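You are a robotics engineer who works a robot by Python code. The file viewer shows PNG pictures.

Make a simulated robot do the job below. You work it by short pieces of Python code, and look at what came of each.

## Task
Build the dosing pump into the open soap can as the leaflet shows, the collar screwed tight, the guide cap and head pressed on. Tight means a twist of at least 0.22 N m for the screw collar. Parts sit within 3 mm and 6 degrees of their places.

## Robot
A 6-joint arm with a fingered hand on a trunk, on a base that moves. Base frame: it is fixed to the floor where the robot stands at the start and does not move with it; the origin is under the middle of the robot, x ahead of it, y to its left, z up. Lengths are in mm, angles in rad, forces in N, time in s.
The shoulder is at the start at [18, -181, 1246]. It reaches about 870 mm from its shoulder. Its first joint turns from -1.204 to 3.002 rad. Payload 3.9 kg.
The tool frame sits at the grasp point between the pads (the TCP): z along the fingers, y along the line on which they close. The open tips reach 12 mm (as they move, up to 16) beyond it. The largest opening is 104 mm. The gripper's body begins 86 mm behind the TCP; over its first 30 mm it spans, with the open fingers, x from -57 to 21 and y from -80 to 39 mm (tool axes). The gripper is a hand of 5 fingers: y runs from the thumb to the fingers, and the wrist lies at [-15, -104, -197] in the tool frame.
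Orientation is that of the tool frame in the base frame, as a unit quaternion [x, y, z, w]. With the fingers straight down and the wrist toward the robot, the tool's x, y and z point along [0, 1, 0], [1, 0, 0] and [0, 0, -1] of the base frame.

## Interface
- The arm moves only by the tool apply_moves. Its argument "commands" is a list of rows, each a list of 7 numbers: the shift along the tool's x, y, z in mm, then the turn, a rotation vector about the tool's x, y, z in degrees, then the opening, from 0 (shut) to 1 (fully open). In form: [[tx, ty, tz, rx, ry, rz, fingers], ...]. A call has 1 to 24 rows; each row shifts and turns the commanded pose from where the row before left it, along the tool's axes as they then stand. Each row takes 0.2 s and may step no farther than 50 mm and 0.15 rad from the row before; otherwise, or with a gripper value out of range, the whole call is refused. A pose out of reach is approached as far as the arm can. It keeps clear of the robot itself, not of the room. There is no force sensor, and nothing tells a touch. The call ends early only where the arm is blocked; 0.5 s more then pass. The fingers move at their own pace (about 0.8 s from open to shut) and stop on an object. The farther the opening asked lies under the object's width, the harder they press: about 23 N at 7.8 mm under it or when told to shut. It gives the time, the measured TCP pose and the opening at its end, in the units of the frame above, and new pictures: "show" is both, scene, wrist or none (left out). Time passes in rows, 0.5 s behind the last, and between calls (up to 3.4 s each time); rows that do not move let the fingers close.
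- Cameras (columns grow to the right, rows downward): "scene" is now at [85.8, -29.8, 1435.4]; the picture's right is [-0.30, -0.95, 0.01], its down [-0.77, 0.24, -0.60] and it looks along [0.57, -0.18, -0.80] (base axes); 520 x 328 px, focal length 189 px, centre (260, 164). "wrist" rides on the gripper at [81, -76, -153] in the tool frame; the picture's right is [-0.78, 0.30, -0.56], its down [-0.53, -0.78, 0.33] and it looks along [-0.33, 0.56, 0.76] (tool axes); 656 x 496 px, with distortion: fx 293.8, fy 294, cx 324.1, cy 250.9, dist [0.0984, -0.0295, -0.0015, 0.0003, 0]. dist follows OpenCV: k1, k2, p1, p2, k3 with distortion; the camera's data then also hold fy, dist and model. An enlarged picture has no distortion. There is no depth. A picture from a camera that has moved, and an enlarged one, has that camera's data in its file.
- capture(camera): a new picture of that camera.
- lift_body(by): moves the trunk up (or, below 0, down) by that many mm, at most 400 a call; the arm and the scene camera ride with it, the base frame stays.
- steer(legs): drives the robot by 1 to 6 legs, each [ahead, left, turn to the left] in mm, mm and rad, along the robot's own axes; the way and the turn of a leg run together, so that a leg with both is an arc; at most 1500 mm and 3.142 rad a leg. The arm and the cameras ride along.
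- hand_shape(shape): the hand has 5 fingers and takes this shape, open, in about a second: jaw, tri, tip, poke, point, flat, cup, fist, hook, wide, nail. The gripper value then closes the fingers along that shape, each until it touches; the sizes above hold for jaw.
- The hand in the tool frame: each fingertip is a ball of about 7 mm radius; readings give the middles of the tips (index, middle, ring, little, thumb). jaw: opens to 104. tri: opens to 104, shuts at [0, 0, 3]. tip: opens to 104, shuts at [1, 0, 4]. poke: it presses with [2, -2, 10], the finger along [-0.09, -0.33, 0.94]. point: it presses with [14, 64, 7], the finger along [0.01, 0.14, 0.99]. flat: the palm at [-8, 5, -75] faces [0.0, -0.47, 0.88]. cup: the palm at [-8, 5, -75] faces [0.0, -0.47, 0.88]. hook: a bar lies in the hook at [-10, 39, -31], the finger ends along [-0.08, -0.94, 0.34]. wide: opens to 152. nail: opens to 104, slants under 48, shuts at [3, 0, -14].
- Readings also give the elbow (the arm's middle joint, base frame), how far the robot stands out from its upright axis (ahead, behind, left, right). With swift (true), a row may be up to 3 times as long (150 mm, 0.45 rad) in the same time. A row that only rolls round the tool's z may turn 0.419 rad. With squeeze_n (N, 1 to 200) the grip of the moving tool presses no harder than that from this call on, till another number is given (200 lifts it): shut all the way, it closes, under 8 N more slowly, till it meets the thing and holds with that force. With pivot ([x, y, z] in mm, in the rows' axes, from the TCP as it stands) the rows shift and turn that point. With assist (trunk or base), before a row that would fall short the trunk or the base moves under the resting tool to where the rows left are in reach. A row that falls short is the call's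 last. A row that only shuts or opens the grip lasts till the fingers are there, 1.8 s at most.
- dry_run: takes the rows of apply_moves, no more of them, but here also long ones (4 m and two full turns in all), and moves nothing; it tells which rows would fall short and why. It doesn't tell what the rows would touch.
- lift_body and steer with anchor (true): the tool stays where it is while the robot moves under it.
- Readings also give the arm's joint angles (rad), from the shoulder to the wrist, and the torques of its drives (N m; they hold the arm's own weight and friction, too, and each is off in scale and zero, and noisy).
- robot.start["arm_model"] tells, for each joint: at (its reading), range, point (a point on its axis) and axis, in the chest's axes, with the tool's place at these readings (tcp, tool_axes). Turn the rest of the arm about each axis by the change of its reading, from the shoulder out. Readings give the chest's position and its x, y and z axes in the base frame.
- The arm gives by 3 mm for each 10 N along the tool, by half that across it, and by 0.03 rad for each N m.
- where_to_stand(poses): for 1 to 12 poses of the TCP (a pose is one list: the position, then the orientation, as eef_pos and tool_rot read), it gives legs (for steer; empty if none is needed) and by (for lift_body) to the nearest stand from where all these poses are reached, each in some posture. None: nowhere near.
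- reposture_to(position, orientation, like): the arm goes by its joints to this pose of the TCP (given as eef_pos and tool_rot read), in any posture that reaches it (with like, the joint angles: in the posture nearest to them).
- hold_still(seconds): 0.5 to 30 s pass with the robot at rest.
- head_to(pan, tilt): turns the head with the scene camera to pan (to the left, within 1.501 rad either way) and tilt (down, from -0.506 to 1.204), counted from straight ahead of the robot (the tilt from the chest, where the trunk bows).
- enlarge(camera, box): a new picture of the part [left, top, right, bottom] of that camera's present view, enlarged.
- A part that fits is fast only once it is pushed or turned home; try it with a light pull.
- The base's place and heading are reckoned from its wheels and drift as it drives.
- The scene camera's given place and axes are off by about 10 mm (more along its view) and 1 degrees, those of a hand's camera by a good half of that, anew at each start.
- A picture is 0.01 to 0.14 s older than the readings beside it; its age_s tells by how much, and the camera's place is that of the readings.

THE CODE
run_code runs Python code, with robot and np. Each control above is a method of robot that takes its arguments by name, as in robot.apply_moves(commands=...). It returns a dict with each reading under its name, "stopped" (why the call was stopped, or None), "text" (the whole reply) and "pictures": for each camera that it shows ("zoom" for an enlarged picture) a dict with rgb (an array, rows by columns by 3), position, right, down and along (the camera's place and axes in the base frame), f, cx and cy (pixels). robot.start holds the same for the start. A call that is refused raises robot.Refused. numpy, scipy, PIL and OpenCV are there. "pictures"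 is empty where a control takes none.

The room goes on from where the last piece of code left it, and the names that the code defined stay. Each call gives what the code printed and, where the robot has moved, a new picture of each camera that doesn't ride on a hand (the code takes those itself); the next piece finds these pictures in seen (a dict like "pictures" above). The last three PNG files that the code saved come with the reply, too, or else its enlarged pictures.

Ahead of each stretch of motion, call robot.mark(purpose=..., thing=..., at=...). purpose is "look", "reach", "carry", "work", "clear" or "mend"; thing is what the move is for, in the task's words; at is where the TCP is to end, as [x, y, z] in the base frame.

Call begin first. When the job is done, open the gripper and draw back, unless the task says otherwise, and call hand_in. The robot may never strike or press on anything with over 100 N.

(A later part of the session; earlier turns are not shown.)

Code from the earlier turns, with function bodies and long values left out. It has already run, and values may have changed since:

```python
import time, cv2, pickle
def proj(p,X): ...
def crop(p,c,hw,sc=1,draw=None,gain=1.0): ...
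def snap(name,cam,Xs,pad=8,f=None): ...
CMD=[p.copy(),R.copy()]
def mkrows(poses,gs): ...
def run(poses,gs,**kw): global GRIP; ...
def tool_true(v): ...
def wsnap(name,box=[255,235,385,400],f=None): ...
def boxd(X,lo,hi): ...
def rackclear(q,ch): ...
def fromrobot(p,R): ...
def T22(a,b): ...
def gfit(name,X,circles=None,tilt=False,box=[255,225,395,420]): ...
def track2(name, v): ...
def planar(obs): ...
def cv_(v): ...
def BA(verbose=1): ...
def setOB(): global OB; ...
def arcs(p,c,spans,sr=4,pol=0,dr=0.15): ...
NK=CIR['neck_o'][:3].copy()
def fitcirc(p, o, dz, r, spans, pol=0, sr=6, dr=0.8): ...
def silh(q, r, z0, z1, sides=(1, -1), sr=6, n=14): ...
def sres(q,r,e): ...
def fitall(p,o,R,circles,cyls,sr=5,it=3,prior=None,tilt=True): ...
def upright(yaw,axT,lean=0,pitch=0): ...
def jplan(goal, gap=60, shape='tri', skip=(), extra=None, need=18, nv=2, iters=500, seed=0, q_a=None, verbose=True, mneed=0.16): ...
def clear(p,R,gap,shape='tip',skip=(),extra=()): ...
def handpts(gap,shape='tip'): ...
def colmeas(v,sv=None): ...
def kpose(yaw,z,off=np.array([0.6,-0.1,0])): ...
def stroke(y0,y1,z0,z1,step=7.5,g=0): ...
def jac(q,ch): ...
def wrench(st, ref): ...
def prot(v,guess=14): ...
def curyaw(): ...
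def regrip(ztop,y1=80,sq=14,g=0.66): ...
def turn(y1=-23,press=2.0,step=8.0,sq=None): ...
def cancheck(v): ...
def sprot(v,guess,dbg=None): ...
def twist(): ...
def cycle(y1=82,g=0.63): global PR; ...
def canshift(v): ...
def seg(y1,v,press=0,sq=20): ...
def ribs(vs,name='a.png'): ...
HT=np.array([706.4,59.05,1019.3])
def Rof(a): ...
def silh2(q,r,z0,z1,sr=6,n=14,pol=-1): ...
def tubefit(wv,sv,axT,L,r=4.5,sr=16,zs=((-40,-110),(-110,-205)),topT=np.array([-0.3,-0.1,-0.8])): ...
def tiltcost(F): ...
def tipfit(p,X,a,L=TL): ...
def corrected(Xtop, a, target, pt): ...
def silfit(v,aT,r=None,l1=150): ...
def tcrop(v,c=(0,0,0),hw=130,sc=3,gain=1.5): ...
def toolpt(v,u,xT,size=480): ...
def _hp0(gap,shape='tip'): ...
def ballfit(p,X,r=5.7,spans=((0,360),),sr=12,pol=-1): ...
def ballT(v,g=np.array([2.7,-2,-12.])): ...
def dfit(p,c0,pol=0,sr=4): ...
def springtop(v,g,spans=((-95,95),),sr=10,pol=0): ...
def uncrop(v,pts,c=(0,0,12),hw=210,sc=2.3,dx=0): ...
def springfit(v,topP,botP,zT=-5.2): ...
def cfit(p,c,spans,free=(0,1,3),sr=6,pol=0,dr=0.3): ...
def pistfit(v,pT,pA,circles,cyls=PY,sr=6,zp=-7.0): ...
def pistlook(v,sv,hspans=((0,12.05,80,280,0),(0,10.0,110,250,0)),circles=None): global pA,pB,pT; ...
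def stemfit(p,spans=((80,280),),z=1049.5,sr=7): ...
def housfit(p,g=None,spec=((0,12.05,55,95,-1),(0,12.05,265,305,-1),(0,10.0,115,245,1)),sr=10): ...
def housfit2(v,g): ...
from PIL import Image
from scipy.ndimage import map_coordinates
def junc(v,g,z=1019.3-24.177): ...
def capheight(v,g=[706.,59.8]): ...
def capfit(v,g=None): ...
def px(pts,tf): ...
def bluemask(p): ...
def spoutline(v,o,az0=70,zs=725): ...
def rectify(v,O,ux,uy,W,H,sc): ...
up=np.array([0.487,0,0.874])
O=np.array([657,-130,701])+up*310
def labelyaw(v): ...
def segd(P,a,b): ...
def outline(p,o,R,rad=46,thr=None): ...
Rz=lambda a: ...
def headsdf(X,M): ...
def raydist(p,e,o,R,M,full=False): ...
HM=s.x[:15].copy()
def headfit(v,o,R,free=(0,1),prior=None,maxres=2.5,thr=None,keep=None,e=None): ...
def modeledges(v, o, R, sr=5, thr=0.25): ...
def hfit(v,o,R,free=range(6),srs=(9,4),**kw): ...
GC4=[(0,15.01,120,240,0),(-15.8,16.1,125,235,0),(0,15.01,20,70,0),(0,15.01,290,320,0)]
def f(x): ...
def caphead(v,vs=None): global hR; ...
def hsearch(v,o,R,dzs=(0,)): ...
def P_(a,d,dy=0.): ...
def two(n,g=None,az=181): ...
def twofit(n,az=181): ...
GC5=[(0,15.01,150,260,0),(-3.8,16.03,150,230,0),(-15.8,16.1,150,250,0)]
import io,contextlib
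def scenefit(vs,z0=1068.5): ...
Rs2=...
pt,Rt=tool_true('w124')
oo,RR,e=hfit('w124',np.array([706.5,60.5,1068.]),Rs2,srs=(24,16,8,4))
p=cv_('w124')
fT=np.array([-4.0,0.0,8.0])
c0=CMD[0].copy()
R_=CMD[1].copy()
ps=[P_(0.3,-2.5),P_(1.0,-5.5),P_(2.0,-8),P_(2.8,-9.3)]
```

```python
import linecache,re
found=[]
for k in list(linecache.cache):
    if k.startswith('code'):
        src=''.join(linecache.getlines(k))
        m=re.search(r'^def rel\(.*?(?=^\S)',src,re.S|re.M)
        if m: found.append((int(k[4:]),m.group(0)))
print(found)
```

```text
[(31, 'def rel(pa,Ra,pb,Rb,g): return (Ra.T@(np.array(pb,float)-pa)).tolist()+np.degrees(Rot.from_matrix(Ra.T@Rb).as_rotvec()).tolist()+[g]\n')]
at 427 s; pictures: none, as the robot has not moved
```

```python
exec(found[-1][1])
def two(n):
    v='w%d'%n;vs='s%d'%n
    wsnap(v,[150,225,395,410]);snap(vs,'scene',[NK+[0,0,130],NK+[-60,45,0],NK+[40,-45,0],NK+[40,45,110]],3)
    rl,Rs2=scenefit(vs);p=cv_(v);pt,Rt=tool_true(v);bst=None
    for dx in (-3,-1,1,3):
      for dy in (-1.5,0,1.5):
        try: r_=fitall(p,np.array([HT[0]+dx,HT[1]+dy,1023.]),np.eye(3),GC5,[],sr=6,tilt=False,prior=lambda o,R:(o[2]-1023.)*20)
        except Exception: continue
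        if bst is None or r_[3]-0.002*len(r_[2])<bst[3]-0.002*len(bst[2]): bst=r_
    Xc,_,ec,rms=bst
    with contextlib.redirect_stdout(io.StringIO()): oo,RR,e=hfit(v,Xc+rl,Rs2,srs=(24,14,8))
    oo,RR,e=hfit(v,oo,RR,srs=(4,))
    print('cap',Xc,'rms %.2f'%rms,len(ec),'rel wrist',oo-Xc,'foot',oo-RR[:,2]*HM[5]-Xc)
    Image.fromarray(crop(p,proj(p,Xc+[-12,-3,28]),470,1.15,[(e,(0,255,0)),(ec,(255,0,0))],1.5)[0]).save('a.png');return oo,RR,Xc
print(np.round(mkrows(ps,[0]*4),2))
robot.mark(purpose='work',thing='head',at=list(c0+[0,0,9]))
run(ps,[0]*len(ps),squeeze_n=14)
oo,RR,Xc=two(125)
```

```text
[[-0.12  0.14 -2.49 -0.01  0.02 -0.3   0.  ]
 [-0.15  0.14 -2.99 -0.03  0.05 -0.7   0.  ]
 [-0.13  0.09 -2.5  -0.05  0.07 -1.    0.  ]
 [-0.07  0.02 -1.3  -0.04  0.05 -0.8   0.  ]]
t 428.5 tcp [ 702.3   59.9 1049.2] err [-1.93 -0.27  5.12] roterr [ 0.07 -0.28 -0.41] gap 19.2 tips [8.1, 9.2, 1.6] [-8.7, 16.5, 2.5] [-0.9, -14.7, 2.0] 
  q [0.689, 0.408, 0.0, 1.415, 0.705, -1.477, -0.525] tq [14.12, 7.01, -0.17, 7.21, -0.19, 0.59, -0.13] chest [-16.6, 22.6, 1340.3]
s125 start 182.0 rel [ 0.   -0.03 44.72] az 182.3 97
w125 head [ 702.9    57.25 1071.5 ] az -178.1 axis [-1.   3.2] in tool [ -2.92   0.86 -22.68] foot in tool [-2.7  -2.14  5.05] axis in tool [-0.4  6.2] rms 0.071 98 / 98
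cap [ 706.32   58.32 1023.07] rms 0.16 122 rel wrist [-3.42 -1.07 48.43] foot [-2.95 -2.61 20.58]
at 429 s; pictures: scene, b.png, a.png
```

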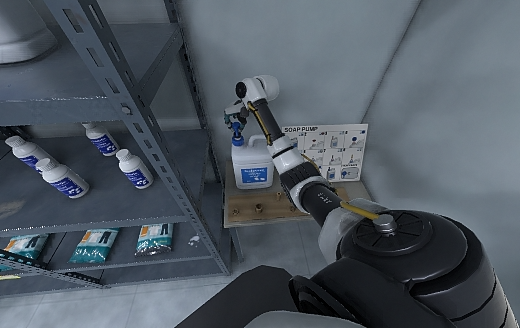

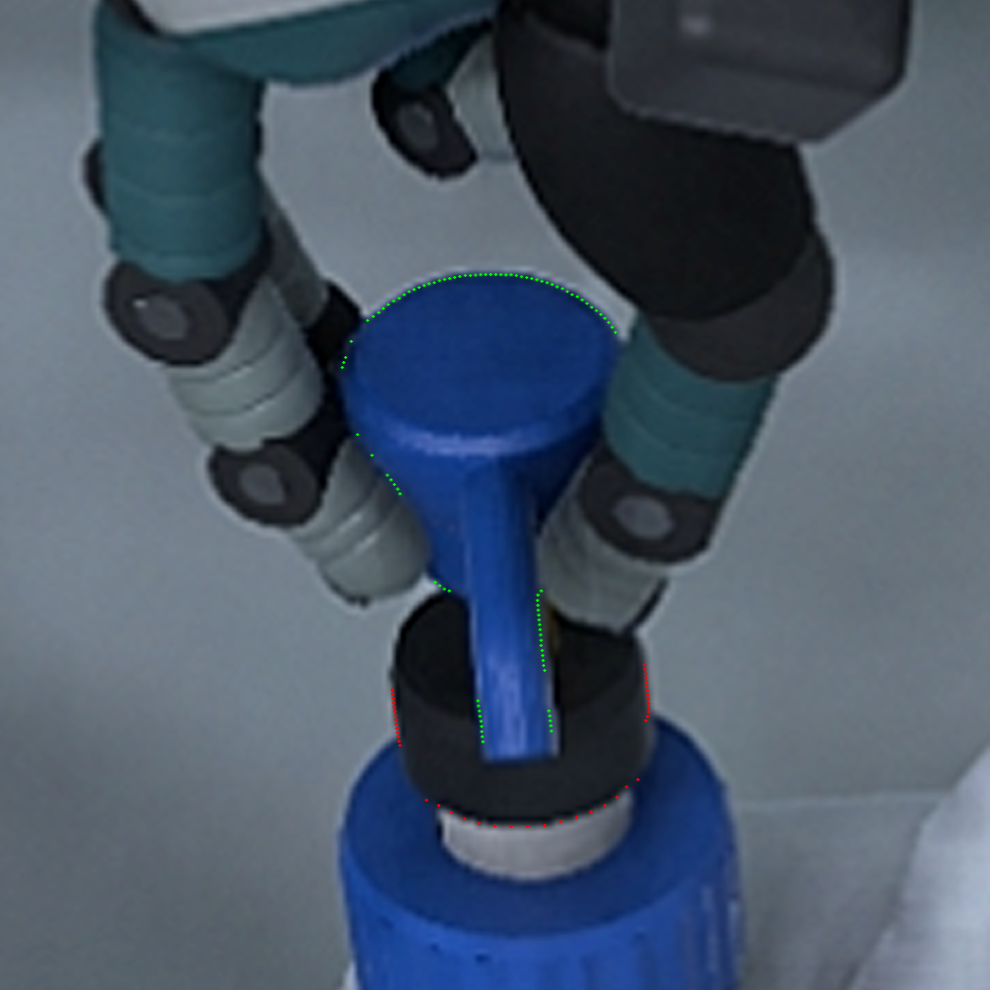

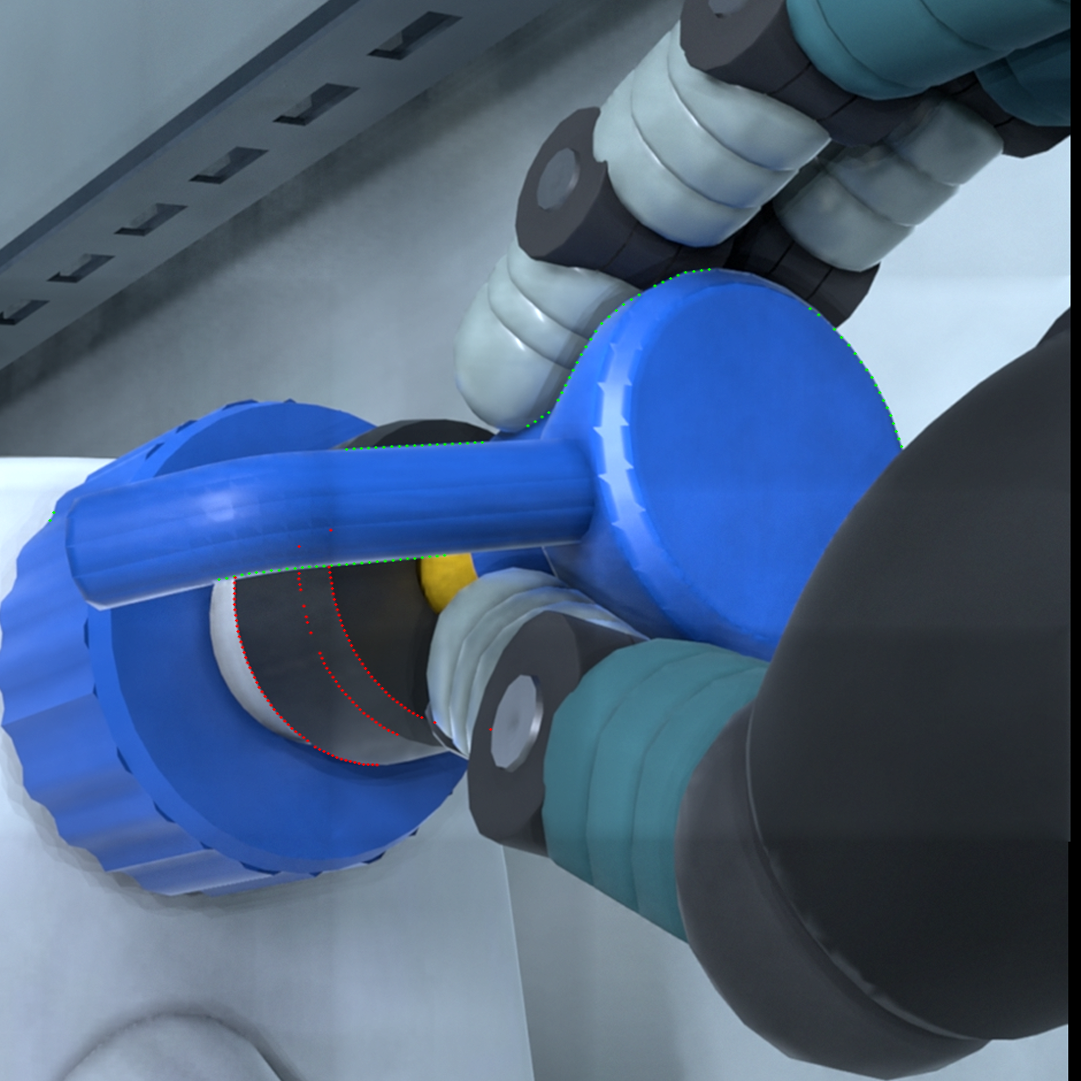

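```python
c0=CMD[0].copy();R_=CMD[1].copy();fT=np.array([-3.5,0.8,9.0]);piv=c0+R_@fT
robot.mark(purpose='work',thing='head',at=list(c0+[0,0,6]))
ps=[P_(-0.6,-2),P_(-1.2,-4),P_(-1.2,-6)]
run(ps,[0]*len(ps),squeeze_n=14)
oo,RR,Xc=two(126)
```

```text
t 429.7 tcp [ 703.3   59.8 1053.1] err [-0.95 -0.46  3.02] roterr [ 0.05 -0.02 -0.04] gap 18.9 tips [8.1, 9.2, 1.6] [-8.7, 16.5, 2.5] [-0.5, -16.2, 2.2] 
  q [0.693, 0.408, 0.0, 1.424, 0.695, -1.484, -0.504] tq [17.31, 8.21, 0.03, 9.13, -0.38, 1.61, -0.16] chest [-15.6, 24.3, 1340.2]
s126 start 182.0 rel [ 0.   -1.17 47.81] az 180.8 120
w126 head [ 705.62   58.54 1073.13] az -178.9 axis [1.8 0.9] in tool [ -4.09   1.18 -20.87] foot in tool [-2.24 -1.49  6.84] axis in tool [-3.8  5.5] rms 0.046 105 / 105
cap [ 706.72   60.38 1023.01] rms 0.18 138 rel wrist [-1.1  -1.84 50.12] foot [-1.98 -2.26 22.23]
at 430 s; pictures: scene, b.png, a.png
```

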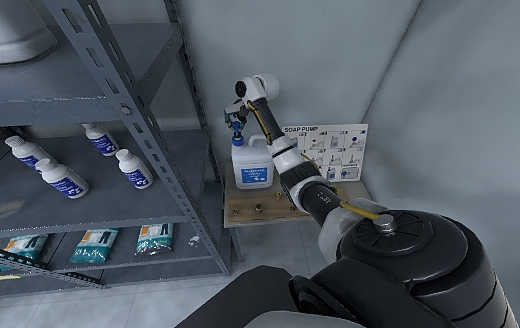

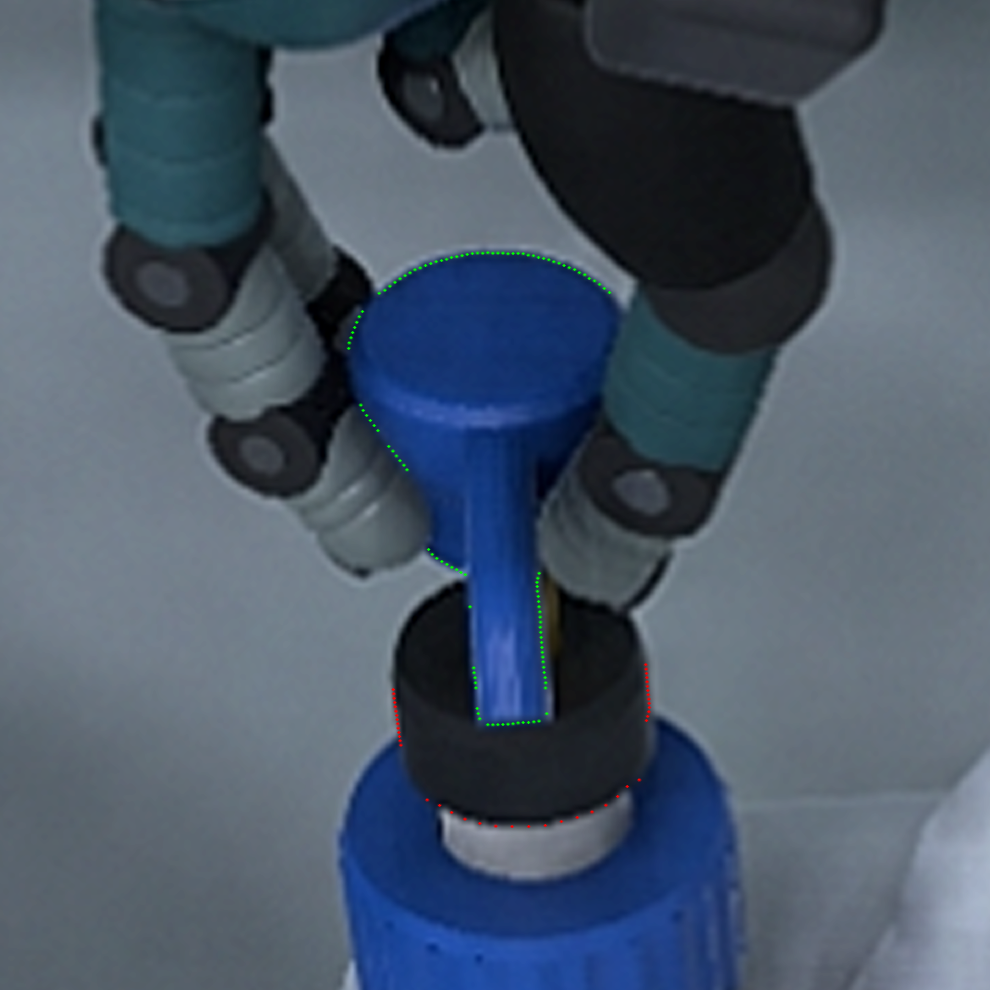

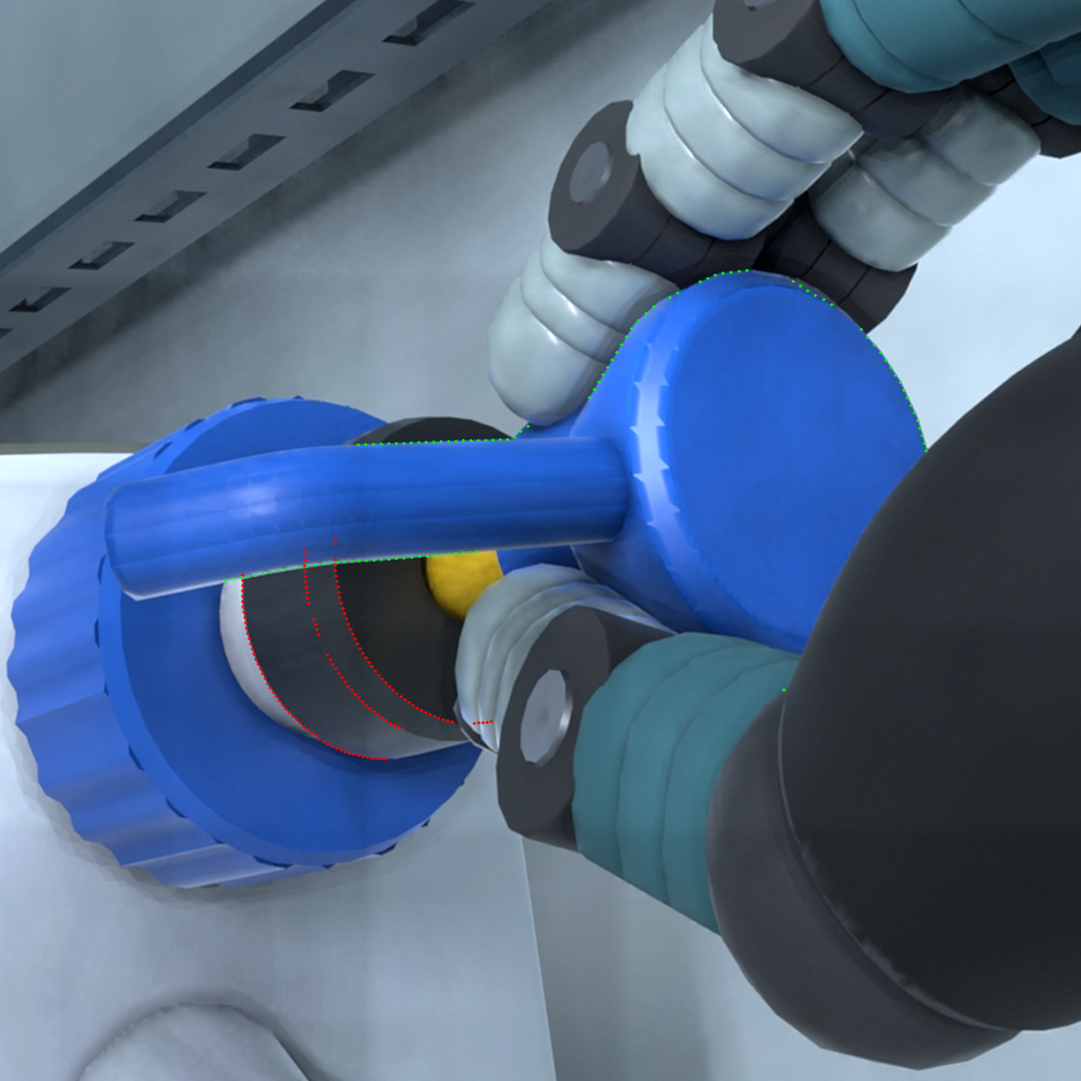

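```python
def capc(v):
    p=cv_(v);bst=None
    for dx in (-3,-1,1,3):
      for dy in (-1.5,0,1.5):
        try: r_=fitall(p,np.array([HT[0]+dx,HT[1]+dy,1023.]),np.eye(3),GC5,[],sr=6,tilt=False,prior=lambda o,R:(o[2]-1023.)*20)
        except Exception: continue
        if bst is None or r_[3]-0.002*len(r_[2])<bst[3]-0.002*len(bst[2]): bst=r_
    return bst[0]
def stemun(v,Xc,zmax=26):
    p=cv_(v);A=np.radians(np.arange(120,290,1.));Z=np.arange(zmax,-3,-0.085);a,z=np.meshgrid(A,Z)
    X=np.stack([Xc[0]+4.95*np.cos(a),Xc[1]+4.95*np.sin(a),Xc[2]+z],-1);uv=proj(p,X.reshape(-1,3)).reshape(*a.shape,2).astype(np.float32)
    im=cv2.remap(p['rgb'],uv[...,0],uv[...,1],cv2.INTER_CUBIC).astype(np.float32);g=im[...,0]+im[...,1];m=((im[...,0]-im[...,2])>40).astype(np.float32);m=cv2.erode(m,np.ones((7,7)))
    lo=cv2.GaussianBlur(g*m,(0,0),10)/np.maximum(cv2.GaussianBlur(m,(0,0),10),1e-3);h=cv2.GaussianBlur((g/np.maximum(lo,1)-1)*m,(0,0),1.2)
    return np.clip(128+h*3500,0,255).astype(np.uint8)*(m>0)
XC={v:capc(v) for v in ['w116','w117','w118','w119','w120','w121','w122','w123','w125','w126']}
XC['w110']=np.array([706.18,58.82,1021.88]);XC['w109']=np.array([707.,58.56,1024.38])
ims=[]
for v in ['w109','w110','w116','w118','w119','w120','w121','w122','w123','w125','w126']:
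    im=stemun(v,XC[v]).astype(np.uint8).copy();cv2.putText(im,v,(3,14),0,0.5,255,1);ims.append(im)
ims.append(ims[0]*0)
Image.fromarray(np.vstack([np.hstack(ims[:6]),np.hstack(ims[6:])])).resize((1326,890)).save('a.png')
```

```text
at 430 s; pictures: a.png
```

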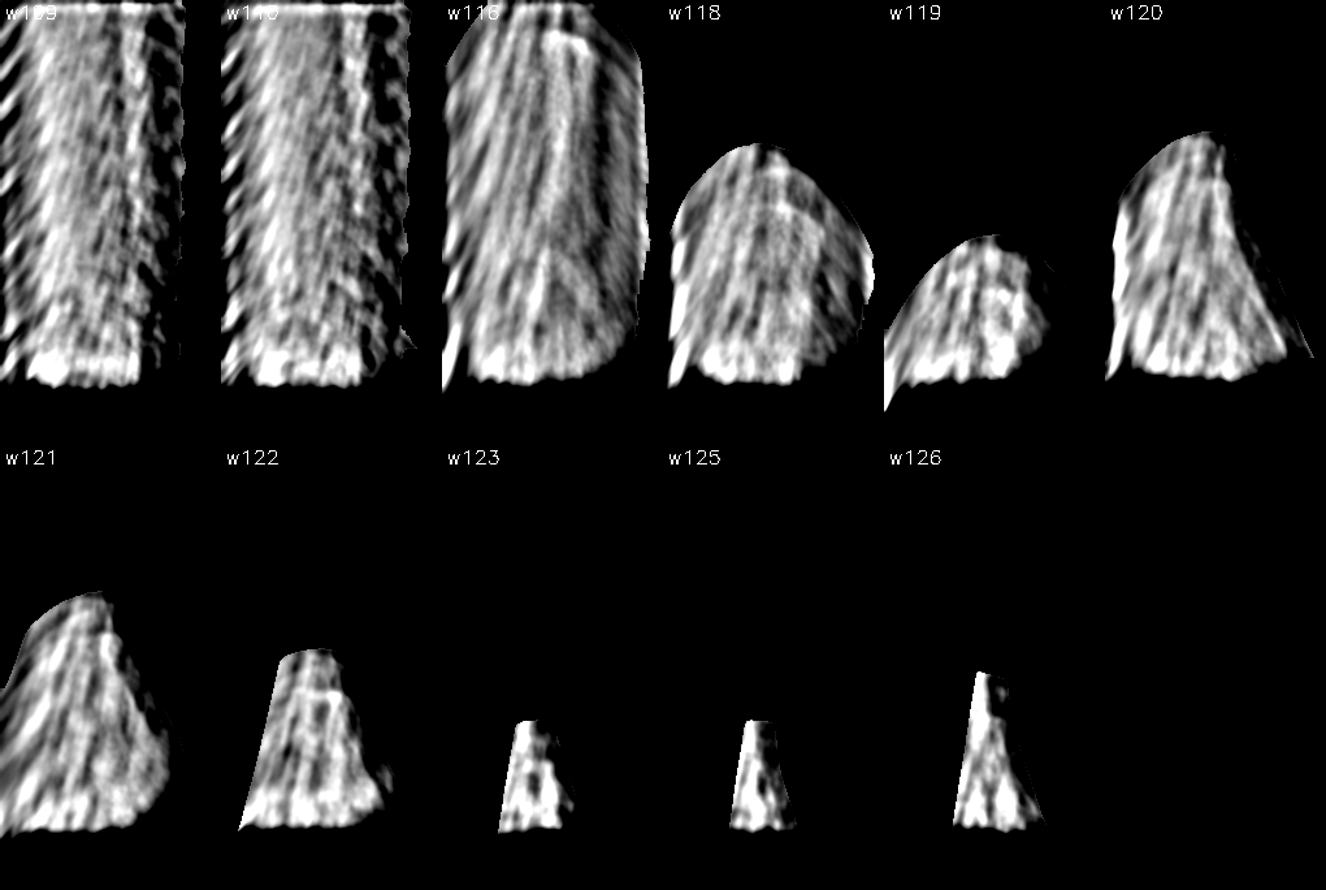

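```python
ims=[]
for v in ['w0','w1','w2','w9','w10']:
    try:
        im=rectify(v,O+[0,-20-232,0]-up*(205+18),[0,-1,0],-up,32,42,12);ims.append(np.clip(im*1.4,0,255).astype(np.uint8))
    except Exception as ex: print(v,ex)
ims.append(ims[0]*0)
Image.fromarray(np.vstack([np.hstack(ims[:3]),np.hstack(ims[3:6])])).save('a.png')
```

```text
at 430 s; pictures: a.png
```

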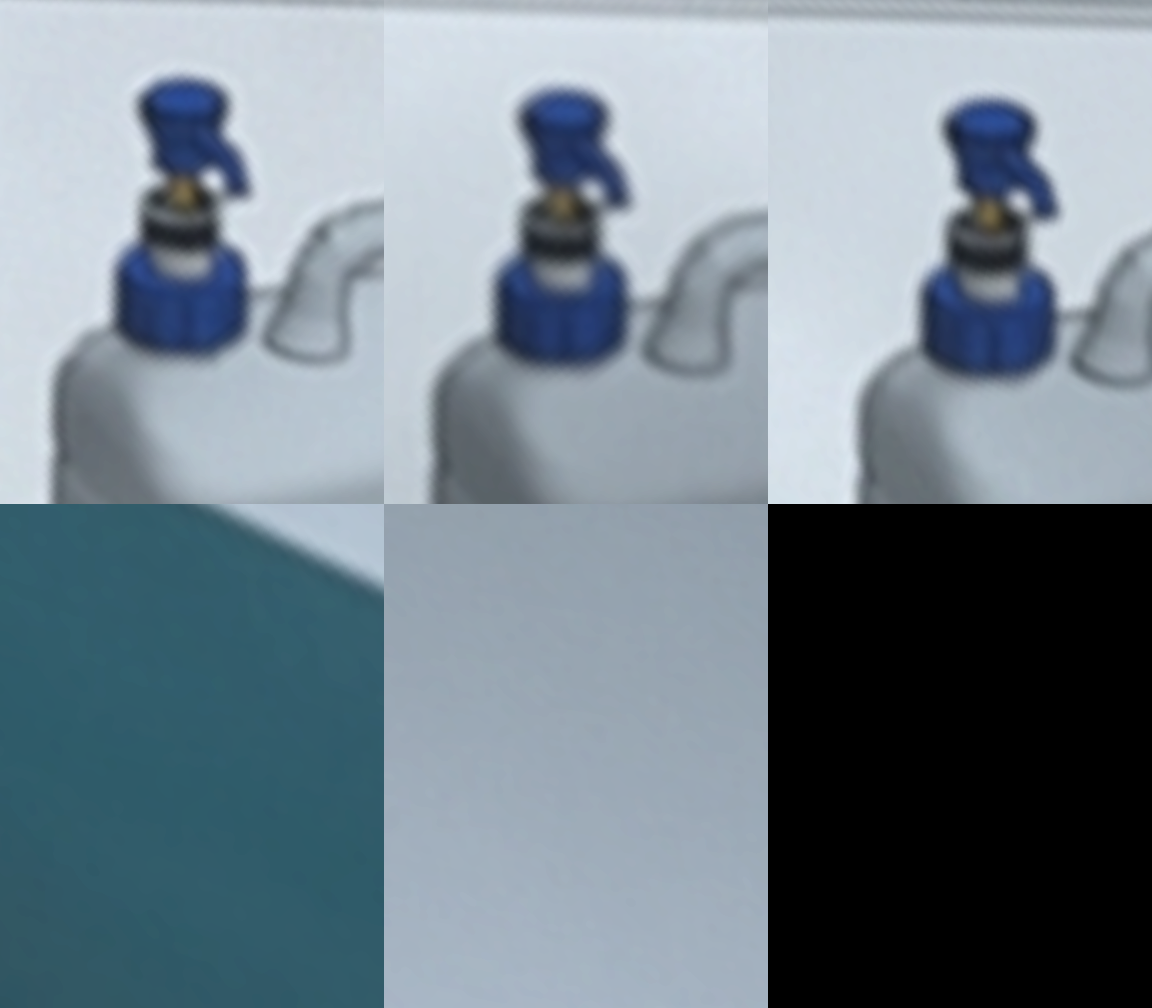

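```python
c0=CMD[0].copy();R_=CMD[1].copy();piv=c0+R_@fT
robot.mark(purpose='work',thing='head',at=list(c0+[0,0.8,18]))
ps=[P_(0,-d,0.8) for d in (2,6,10,14,16.5,18)]
run(ps,[0]*len(ps),squeeze_n=14)
wsnap('w127',[150,225,395,410]);snap('s127','scene',[NK+[0,0,130],NK+[-60,45,0],NK+[40,-45,0],NK+[40,45,110]],3)
p=cv_('w127');Image.fromarray(crop(p,proj(p,HT+[-12,-3,40]),470,1.15,[],1.5)[0]).save('a.png')
q=cv_('s127');Image.fromarray(crop(q,proj(q,HT+[0,0,35]),100,5,[],1.4)[0]).save('b.png')
```

```text
t 431.2 tcp [ 702.7   61.5 1070.8] err [-1.55  0.44  2.72] roterr [ 0.05 -0.02 -0.04] gap 18.9 tips [8.4, 11.4, 1.6] [-8.7, 16.5, 2.5] [-0.5, -16.2, 2.2] 
  q [0.719, 0.408, 0.0, 1.445, 0.689, -1.524, -0.483] tq [16.72, 6.13, 0.01, 8.67, -0.17, 1.37, -0.06] chest [-15.3, 24.1, 1340.2]
at 431 s; pictures: scene, a.png, b.png
```

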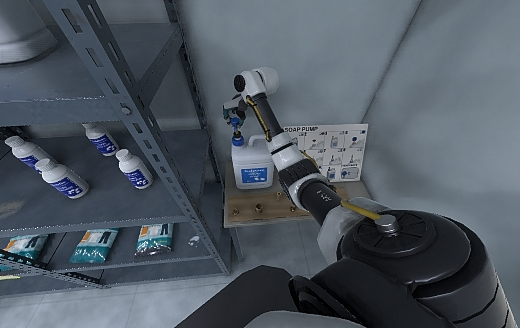

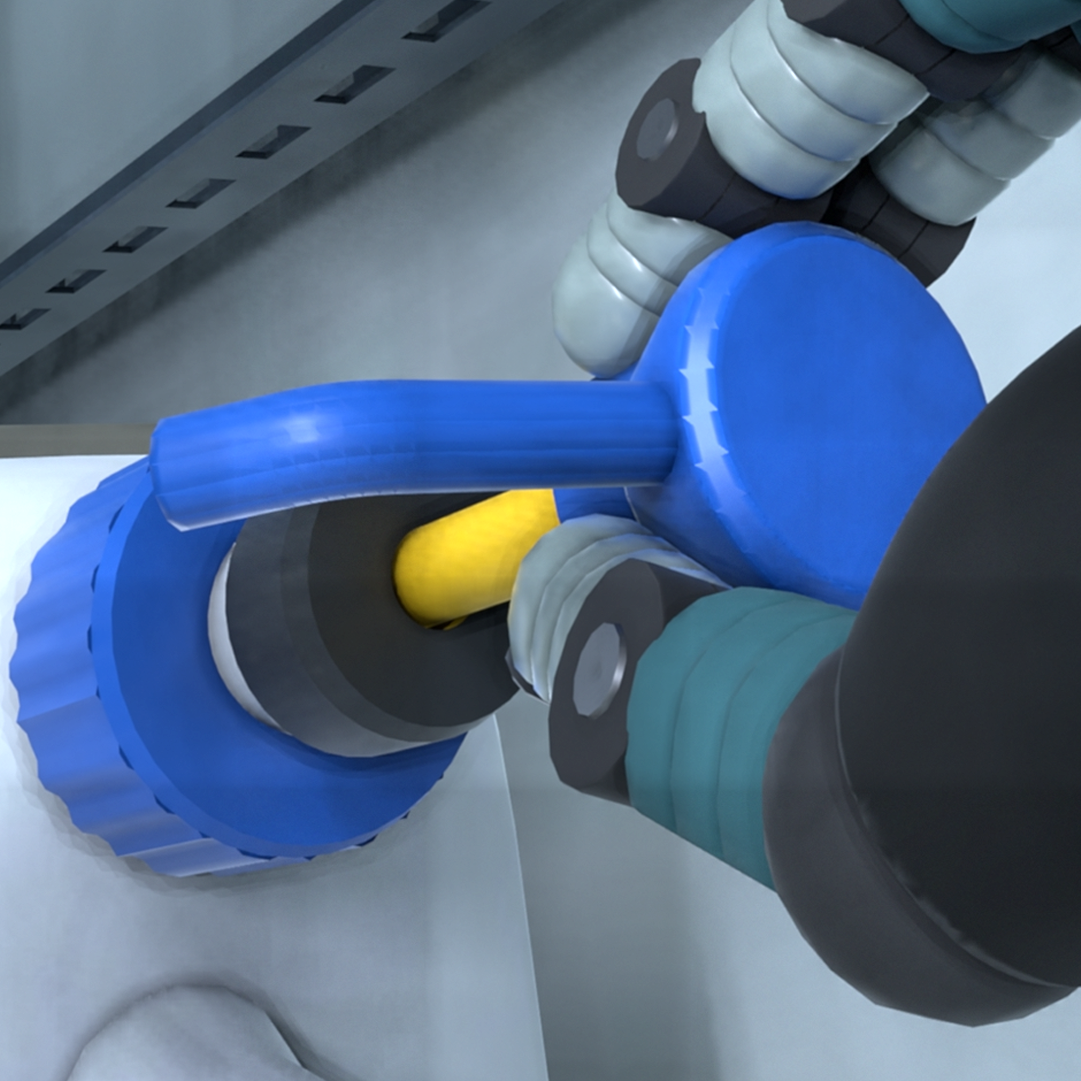

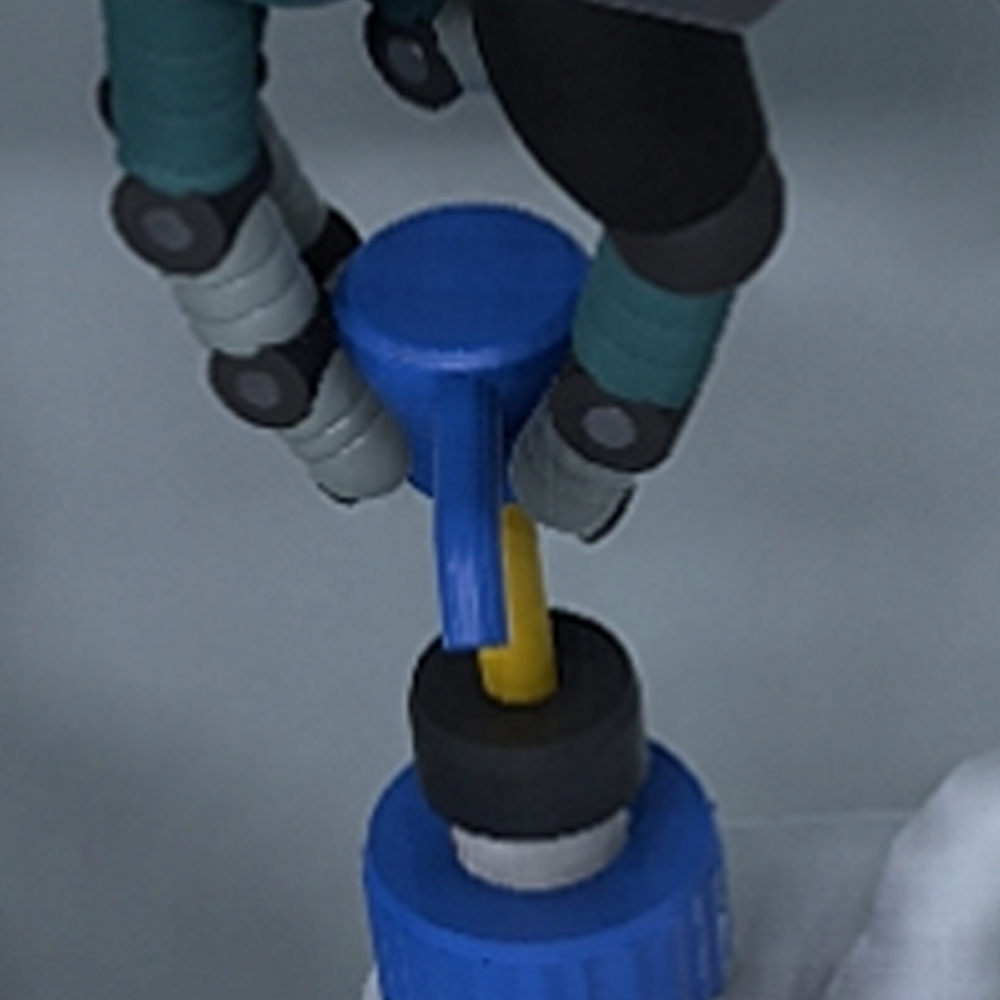

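```python
q=cv_('s127')
Xc2,_,ec2,rms=fitall(q,np.array([HT[0],HT[1]-0.3,1024.5]),np.eye(3),GC4[:2],[(16.05,-5,-14,(1,-1))],sr=4,tilt=False,prior=lambda o,R:(o[0]-HT[0])*20)
with contextlib.redirect_stdout(io.StringIO()): os_,Rs2,e2=hfit('s127',Xc2+[0,0,65],Rz(180),free=(1,2,5),srs=(6,3,2))
print(os_-Xc2,np.degrees(np.arctan2(Rs2[1,0],Rs2[0,0]))%360)
ims=[]
for v in ['s116','s127']:
    q=cv_(v);ims.append(crop(q,proj(q,HT+[0,0,24]),36,8,[],1.7)[0])
Image.fromarray(np.hstack(ims)).save('a.png')
pt,Rt=tool_true('w127');Xc=capc('w127');oo,RR,e=hfit('w127',Xc+os_-Xc2,Rs2,srs=(24,14,8,4));print(oo-Xc)
```

```text
[ 0.    1.27 65.76] 179.20010684996873
w127 head [ 705.89   60.23 1089.53] az 178.6 axis [-2.4  2.7] in tool [ -4.26   2.68 -18.59] foot in tool [-4.6   0.32  9.2 ] axis in tool [0.7 4.8] rms 0.086 162 / 180
w127 head [ 705.62   60.15 1089.87] az 178.7 axis [-2.1  2.7] in tool [ -4.08   2.49 -18.96] foot in tool [-4.31  0.06  8.83] axis in tool [0.5 5. ] rms 0.076 172 / 180
w127 head [ 705.54   60.15 1089.98] az 178.8 axis [-2.   2.7] in tool [ -4.02   2.46 -19.07] foot in tool [-4.19  0.01  8.72] axis in tool [0.4 5. ] rms 0.080 173 / 177
w127 head [ 705.49   60.14 1090.05] az 178.9 axis [-1.7  2.6] in tool [ -3.99   2.44 -19.15] foot in tool [-4.02 -0.04  8.64] axis in tool [0.1 5.1] rms 0.061 162 / 162
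[-1.07  1.38 67.03]
at 431 s; pictures: a.png
```

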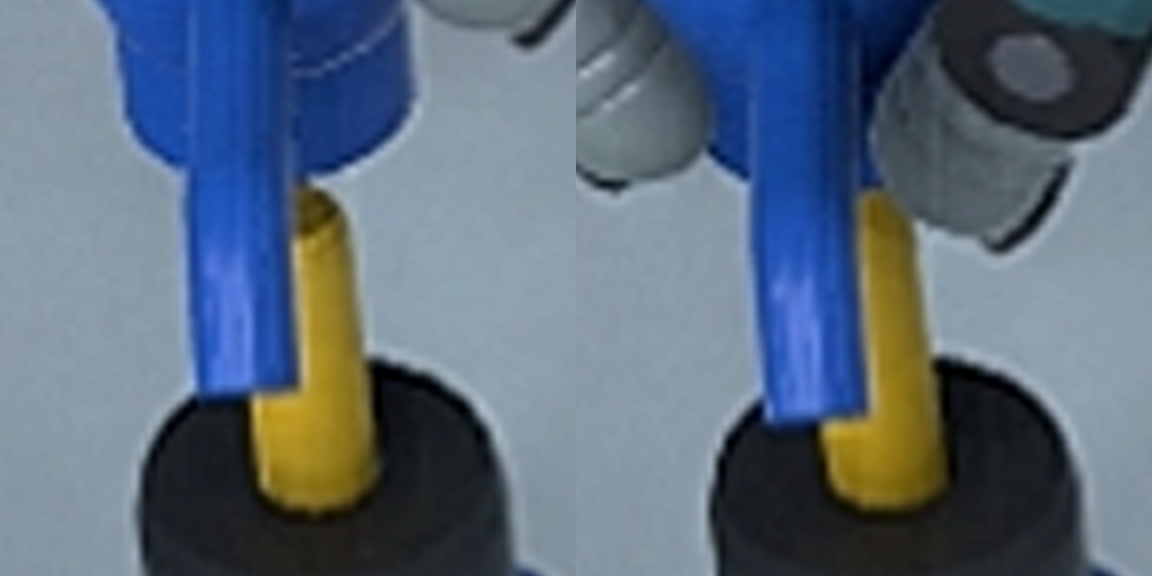

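```python
c0=CMD[0].copy();R_=CMD[1].copy();piv=c0+R_@fT
robot.mark(purpose='work',thing='head',at=list(c0+[0,0,3.5]))
ps=[P_(0,-d,-0.5) for d in (2,3.5)]
run(ps,[0]*len(ps),squeeze_n=14)
def sheight(vs,z=65,az=180):
    snap(vs,'scene',[NK+[0,0,130],NK+[-60,45,0],NK+[40,-45,0],NK+[40,45,110]],3);q=cv_(vs)
    Xc2,_,ec2,rms=fitall(q,np.array([HT[0],HT[1]-0.3,1024.5]),np.eye(3),GC4[1:2],[(16.05,-5,-14,(1,-1))],sr=4,tilt=False,prior=lambda o,R:(o[0]-HT[0])*20)
    with contextlib.redirect_stdout(io.StringIO()): os_,Rs2,e2=hfit(vs,Xc2+[0,0,z],Rz(az),free=(1,2,5),srs=(6,3,2))
    print('cap',Xc2,'head rel',os_-Xc2,'az %.1f'%(np.degrees(np.arctan2(Rs2[1,0],Rs2[0,0]))%360))
    Image.fromarray(crop(q,proj(q,HT+[0,0,35]),100,5,[],1.4)[0]).save('b.png')
sheight('s128',68)
```

```text
t 432.3 tcp [ 702.1   60.5 1072.4] err [-2.15 -0.06  0.82] roterr [-0.02  0.12 -0.29] gap 18.6 tips [7.5, 11.1, 3.5] [-9.6, 15.0, 2.7] [1.2, -15.1, 2.1] 
  q [0.717, 0.414, 0.0, 1.45, 0.695, -1.531, -0.48] tq [19.12, 8.28, -0.15, 11.19, -0.22, 2.0, -0.06] chest [-15.4, 24.1, 1339.0]
cap [ 706.4    59.06 1024.8 ] head rel [ 0.   -0.01 65.81] az 178.4
at 432 s; pictures: scene, b.png
```

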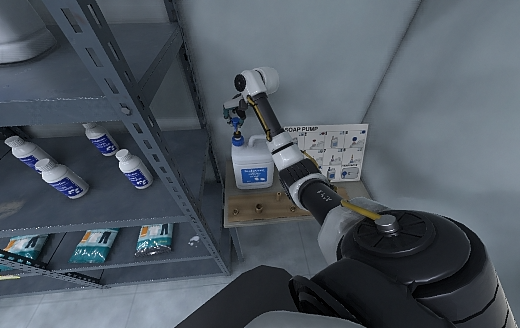

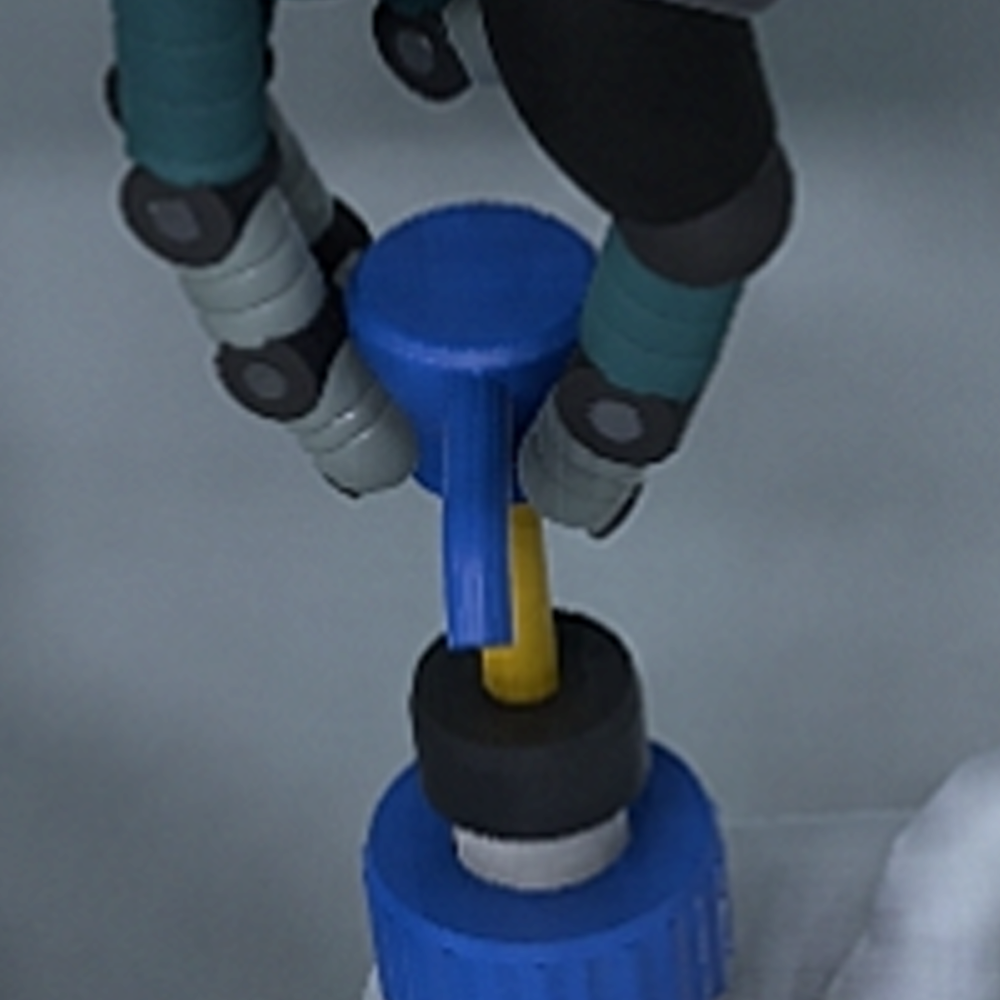

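```python
c0=CMD[0].copy();R_=CMD[1].copy();piv=c0+R_@fT
robot.mark(purpose='carry',thing='head',at=list(c0+[0,0,-26.5]))
ps=[P_(0,d,0.2) for d in (3,8,14,19,23,25.2,26.5)]
run(ps,[0]*len(ps),squeeze_n=10)
oo,RR,Xc=two(129)
```

```text
t 433.9 tcp [ 702.1   61.5 1048.9] err [-2.15  0.74  3.82] roterr [ 0.05 -0.02 -0.18] gap 19.6 tips [7.9, 10.0, 2.0] [-9.6, 15.0, 2.7] [0.8, -17.2, 0.8] 
  q [0.688, 0.407, 0.0, 1.421, 0.691, -1.475, -0.508] tq [14.6, 7.27, -0.07, 6.8, -0.32, 1.02, -0.22] chest [-15.9, 22.0, 1339.7]
s129 start 182.0 rel [ 0.   -1.46 44.97] az 180.5 104
w129 head [ 702.45   55.7  1073.43] az -179.8 axis [1.  0.2] in tool [ -3.16  -1.64 -24.06] foot in tool [-1.46 -3.84  3.7 ] axis in tool [-3.5  4.5] rms 0.071 100 / 100
cap [ 706.88   58.73 1023.22] rms 0.21 123 rel wrist [-4.43 -3.03 50.21] foot [-4.93 -3.13 22.31]
at 434 s; pictures: scene, b.png, a.png
```

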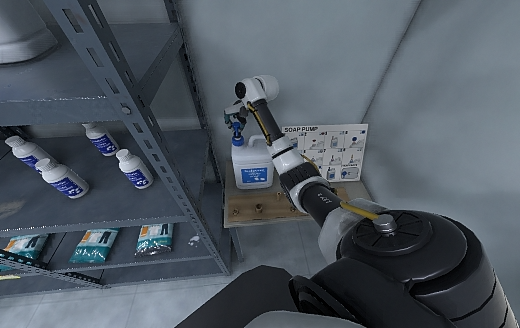

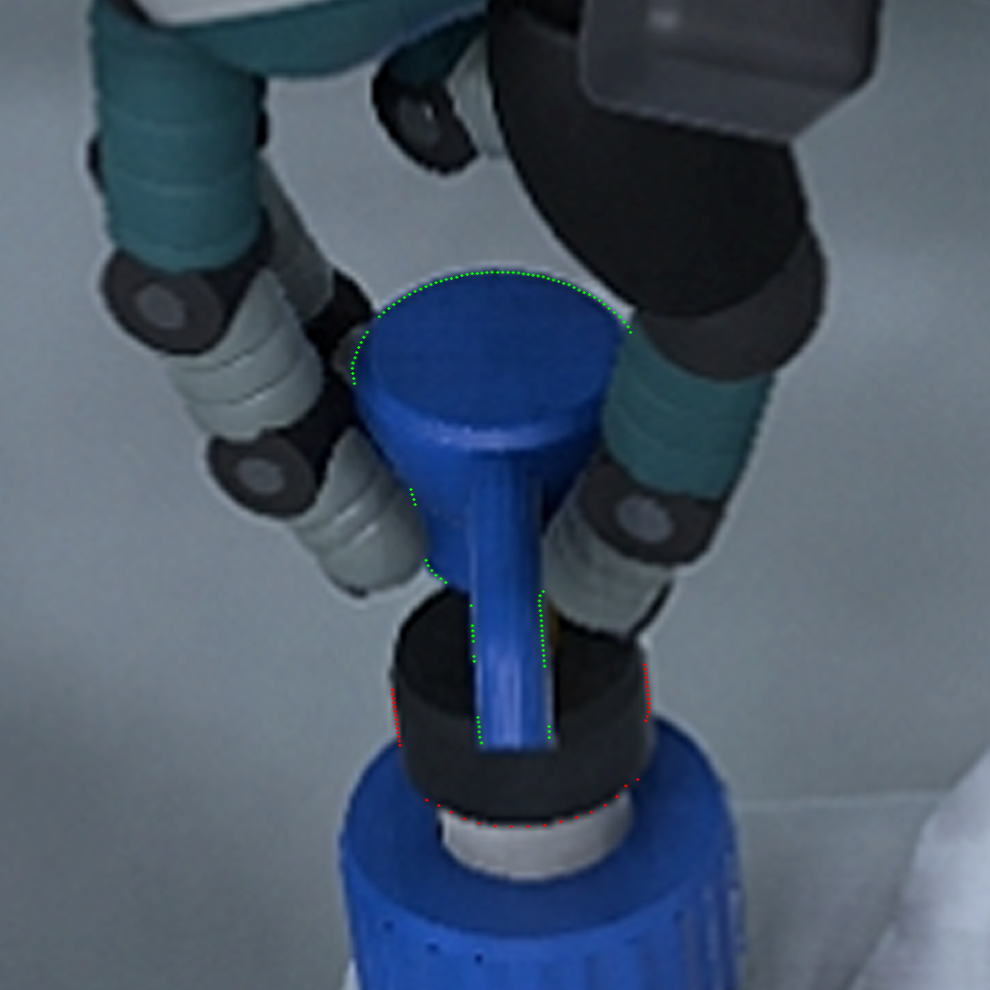

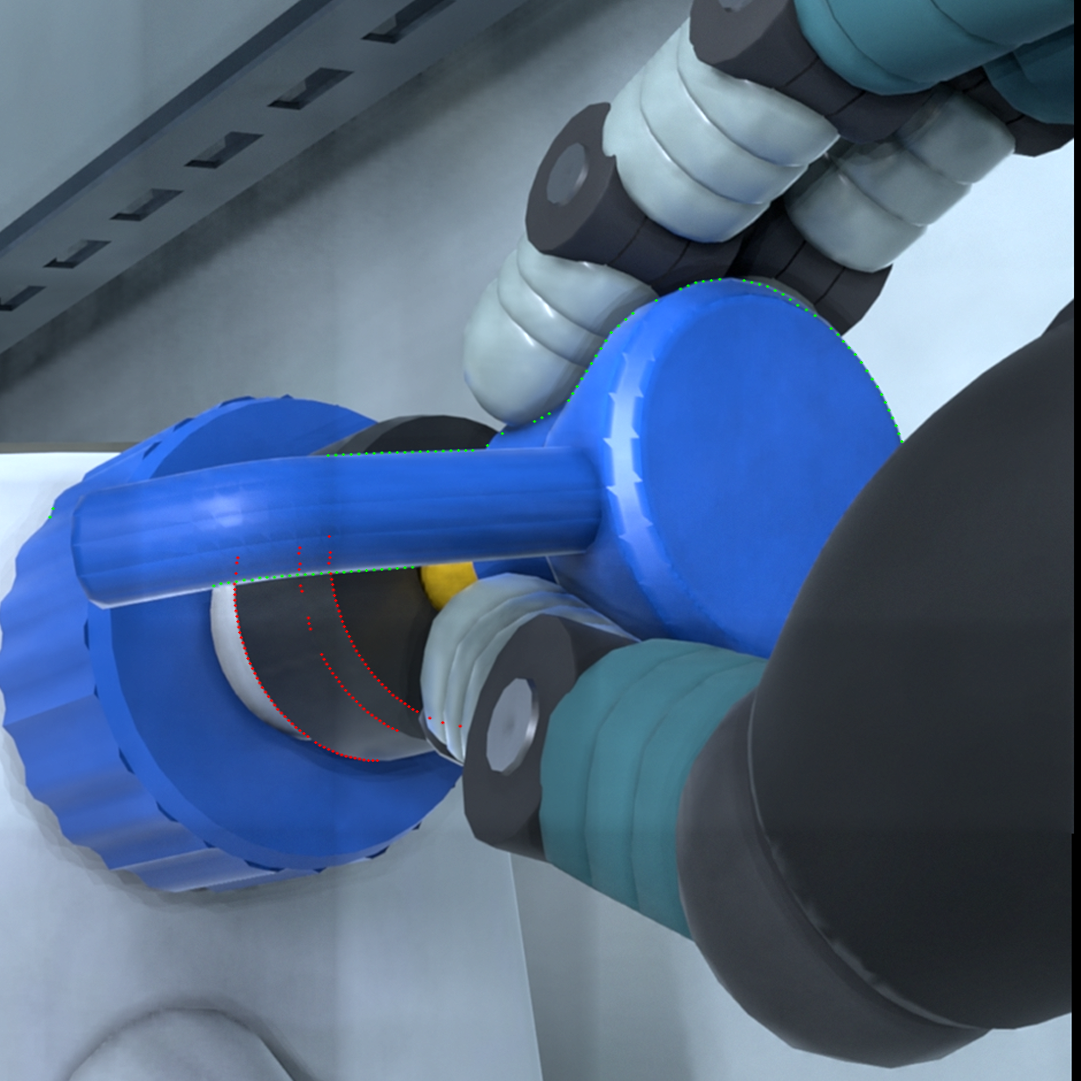

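```python
c0=CMD[0].copy();R_=CMD[1].copy()
robot.mark(purpose='clear',thing='head',at=list(c0+[0,0,70]))
ps=[(c0+[0,0,0.7],R_),(c0+[0,0,1.2],R_),(c0+[0,0,1.5],R_),(c0+[0,0,2],R_),(c0+[0,0,3],R_)]
run(ps,[0.17,0.23,0.30,0.45,0.62])
HELD=np.zeros((0,4))
oo,RR,Xc=two(130)
```

```text
t 436.6 tcp [ 701.5   59.6 1051.6] err [-2.75 -1.16  3.52] roterr [ 0.05 -0.02 -0.15] gap 63.2 tips [9.0, 38.7, 4.3] [-7.9, 39.8, 3.7] [0.0, -40.1, 3.1] 
  q [0.689, 0.407, 0.0, 1.428, 0.691, -1.482, -0.503] tq [16.07, 6.38, -0.2, 8.27, -0.19, 0.99, -0.1] chest [-16.0, 23.8, 1340.6]
s130 start 181.0 rel [ 0.    0.05 44.78] az 181.1 187
w130 head [ 705.62   59.93 1068.9 ] az -178.9 axis [-1. -1.] in tool [ -4.84   1.75 -17.56] foot in tool [-3.71  0.53 10.29] axis in tool [-2.3  2.5] rms 0.056 155 / 155
cap [ 706.46   60.43 1023.04] rms 0.12 142 rel wrist [-0.84 -0.49 45.86] foot [-0.34 -0.03 17.97]
at 437 s; pictures: scene, b.png, a.png
```

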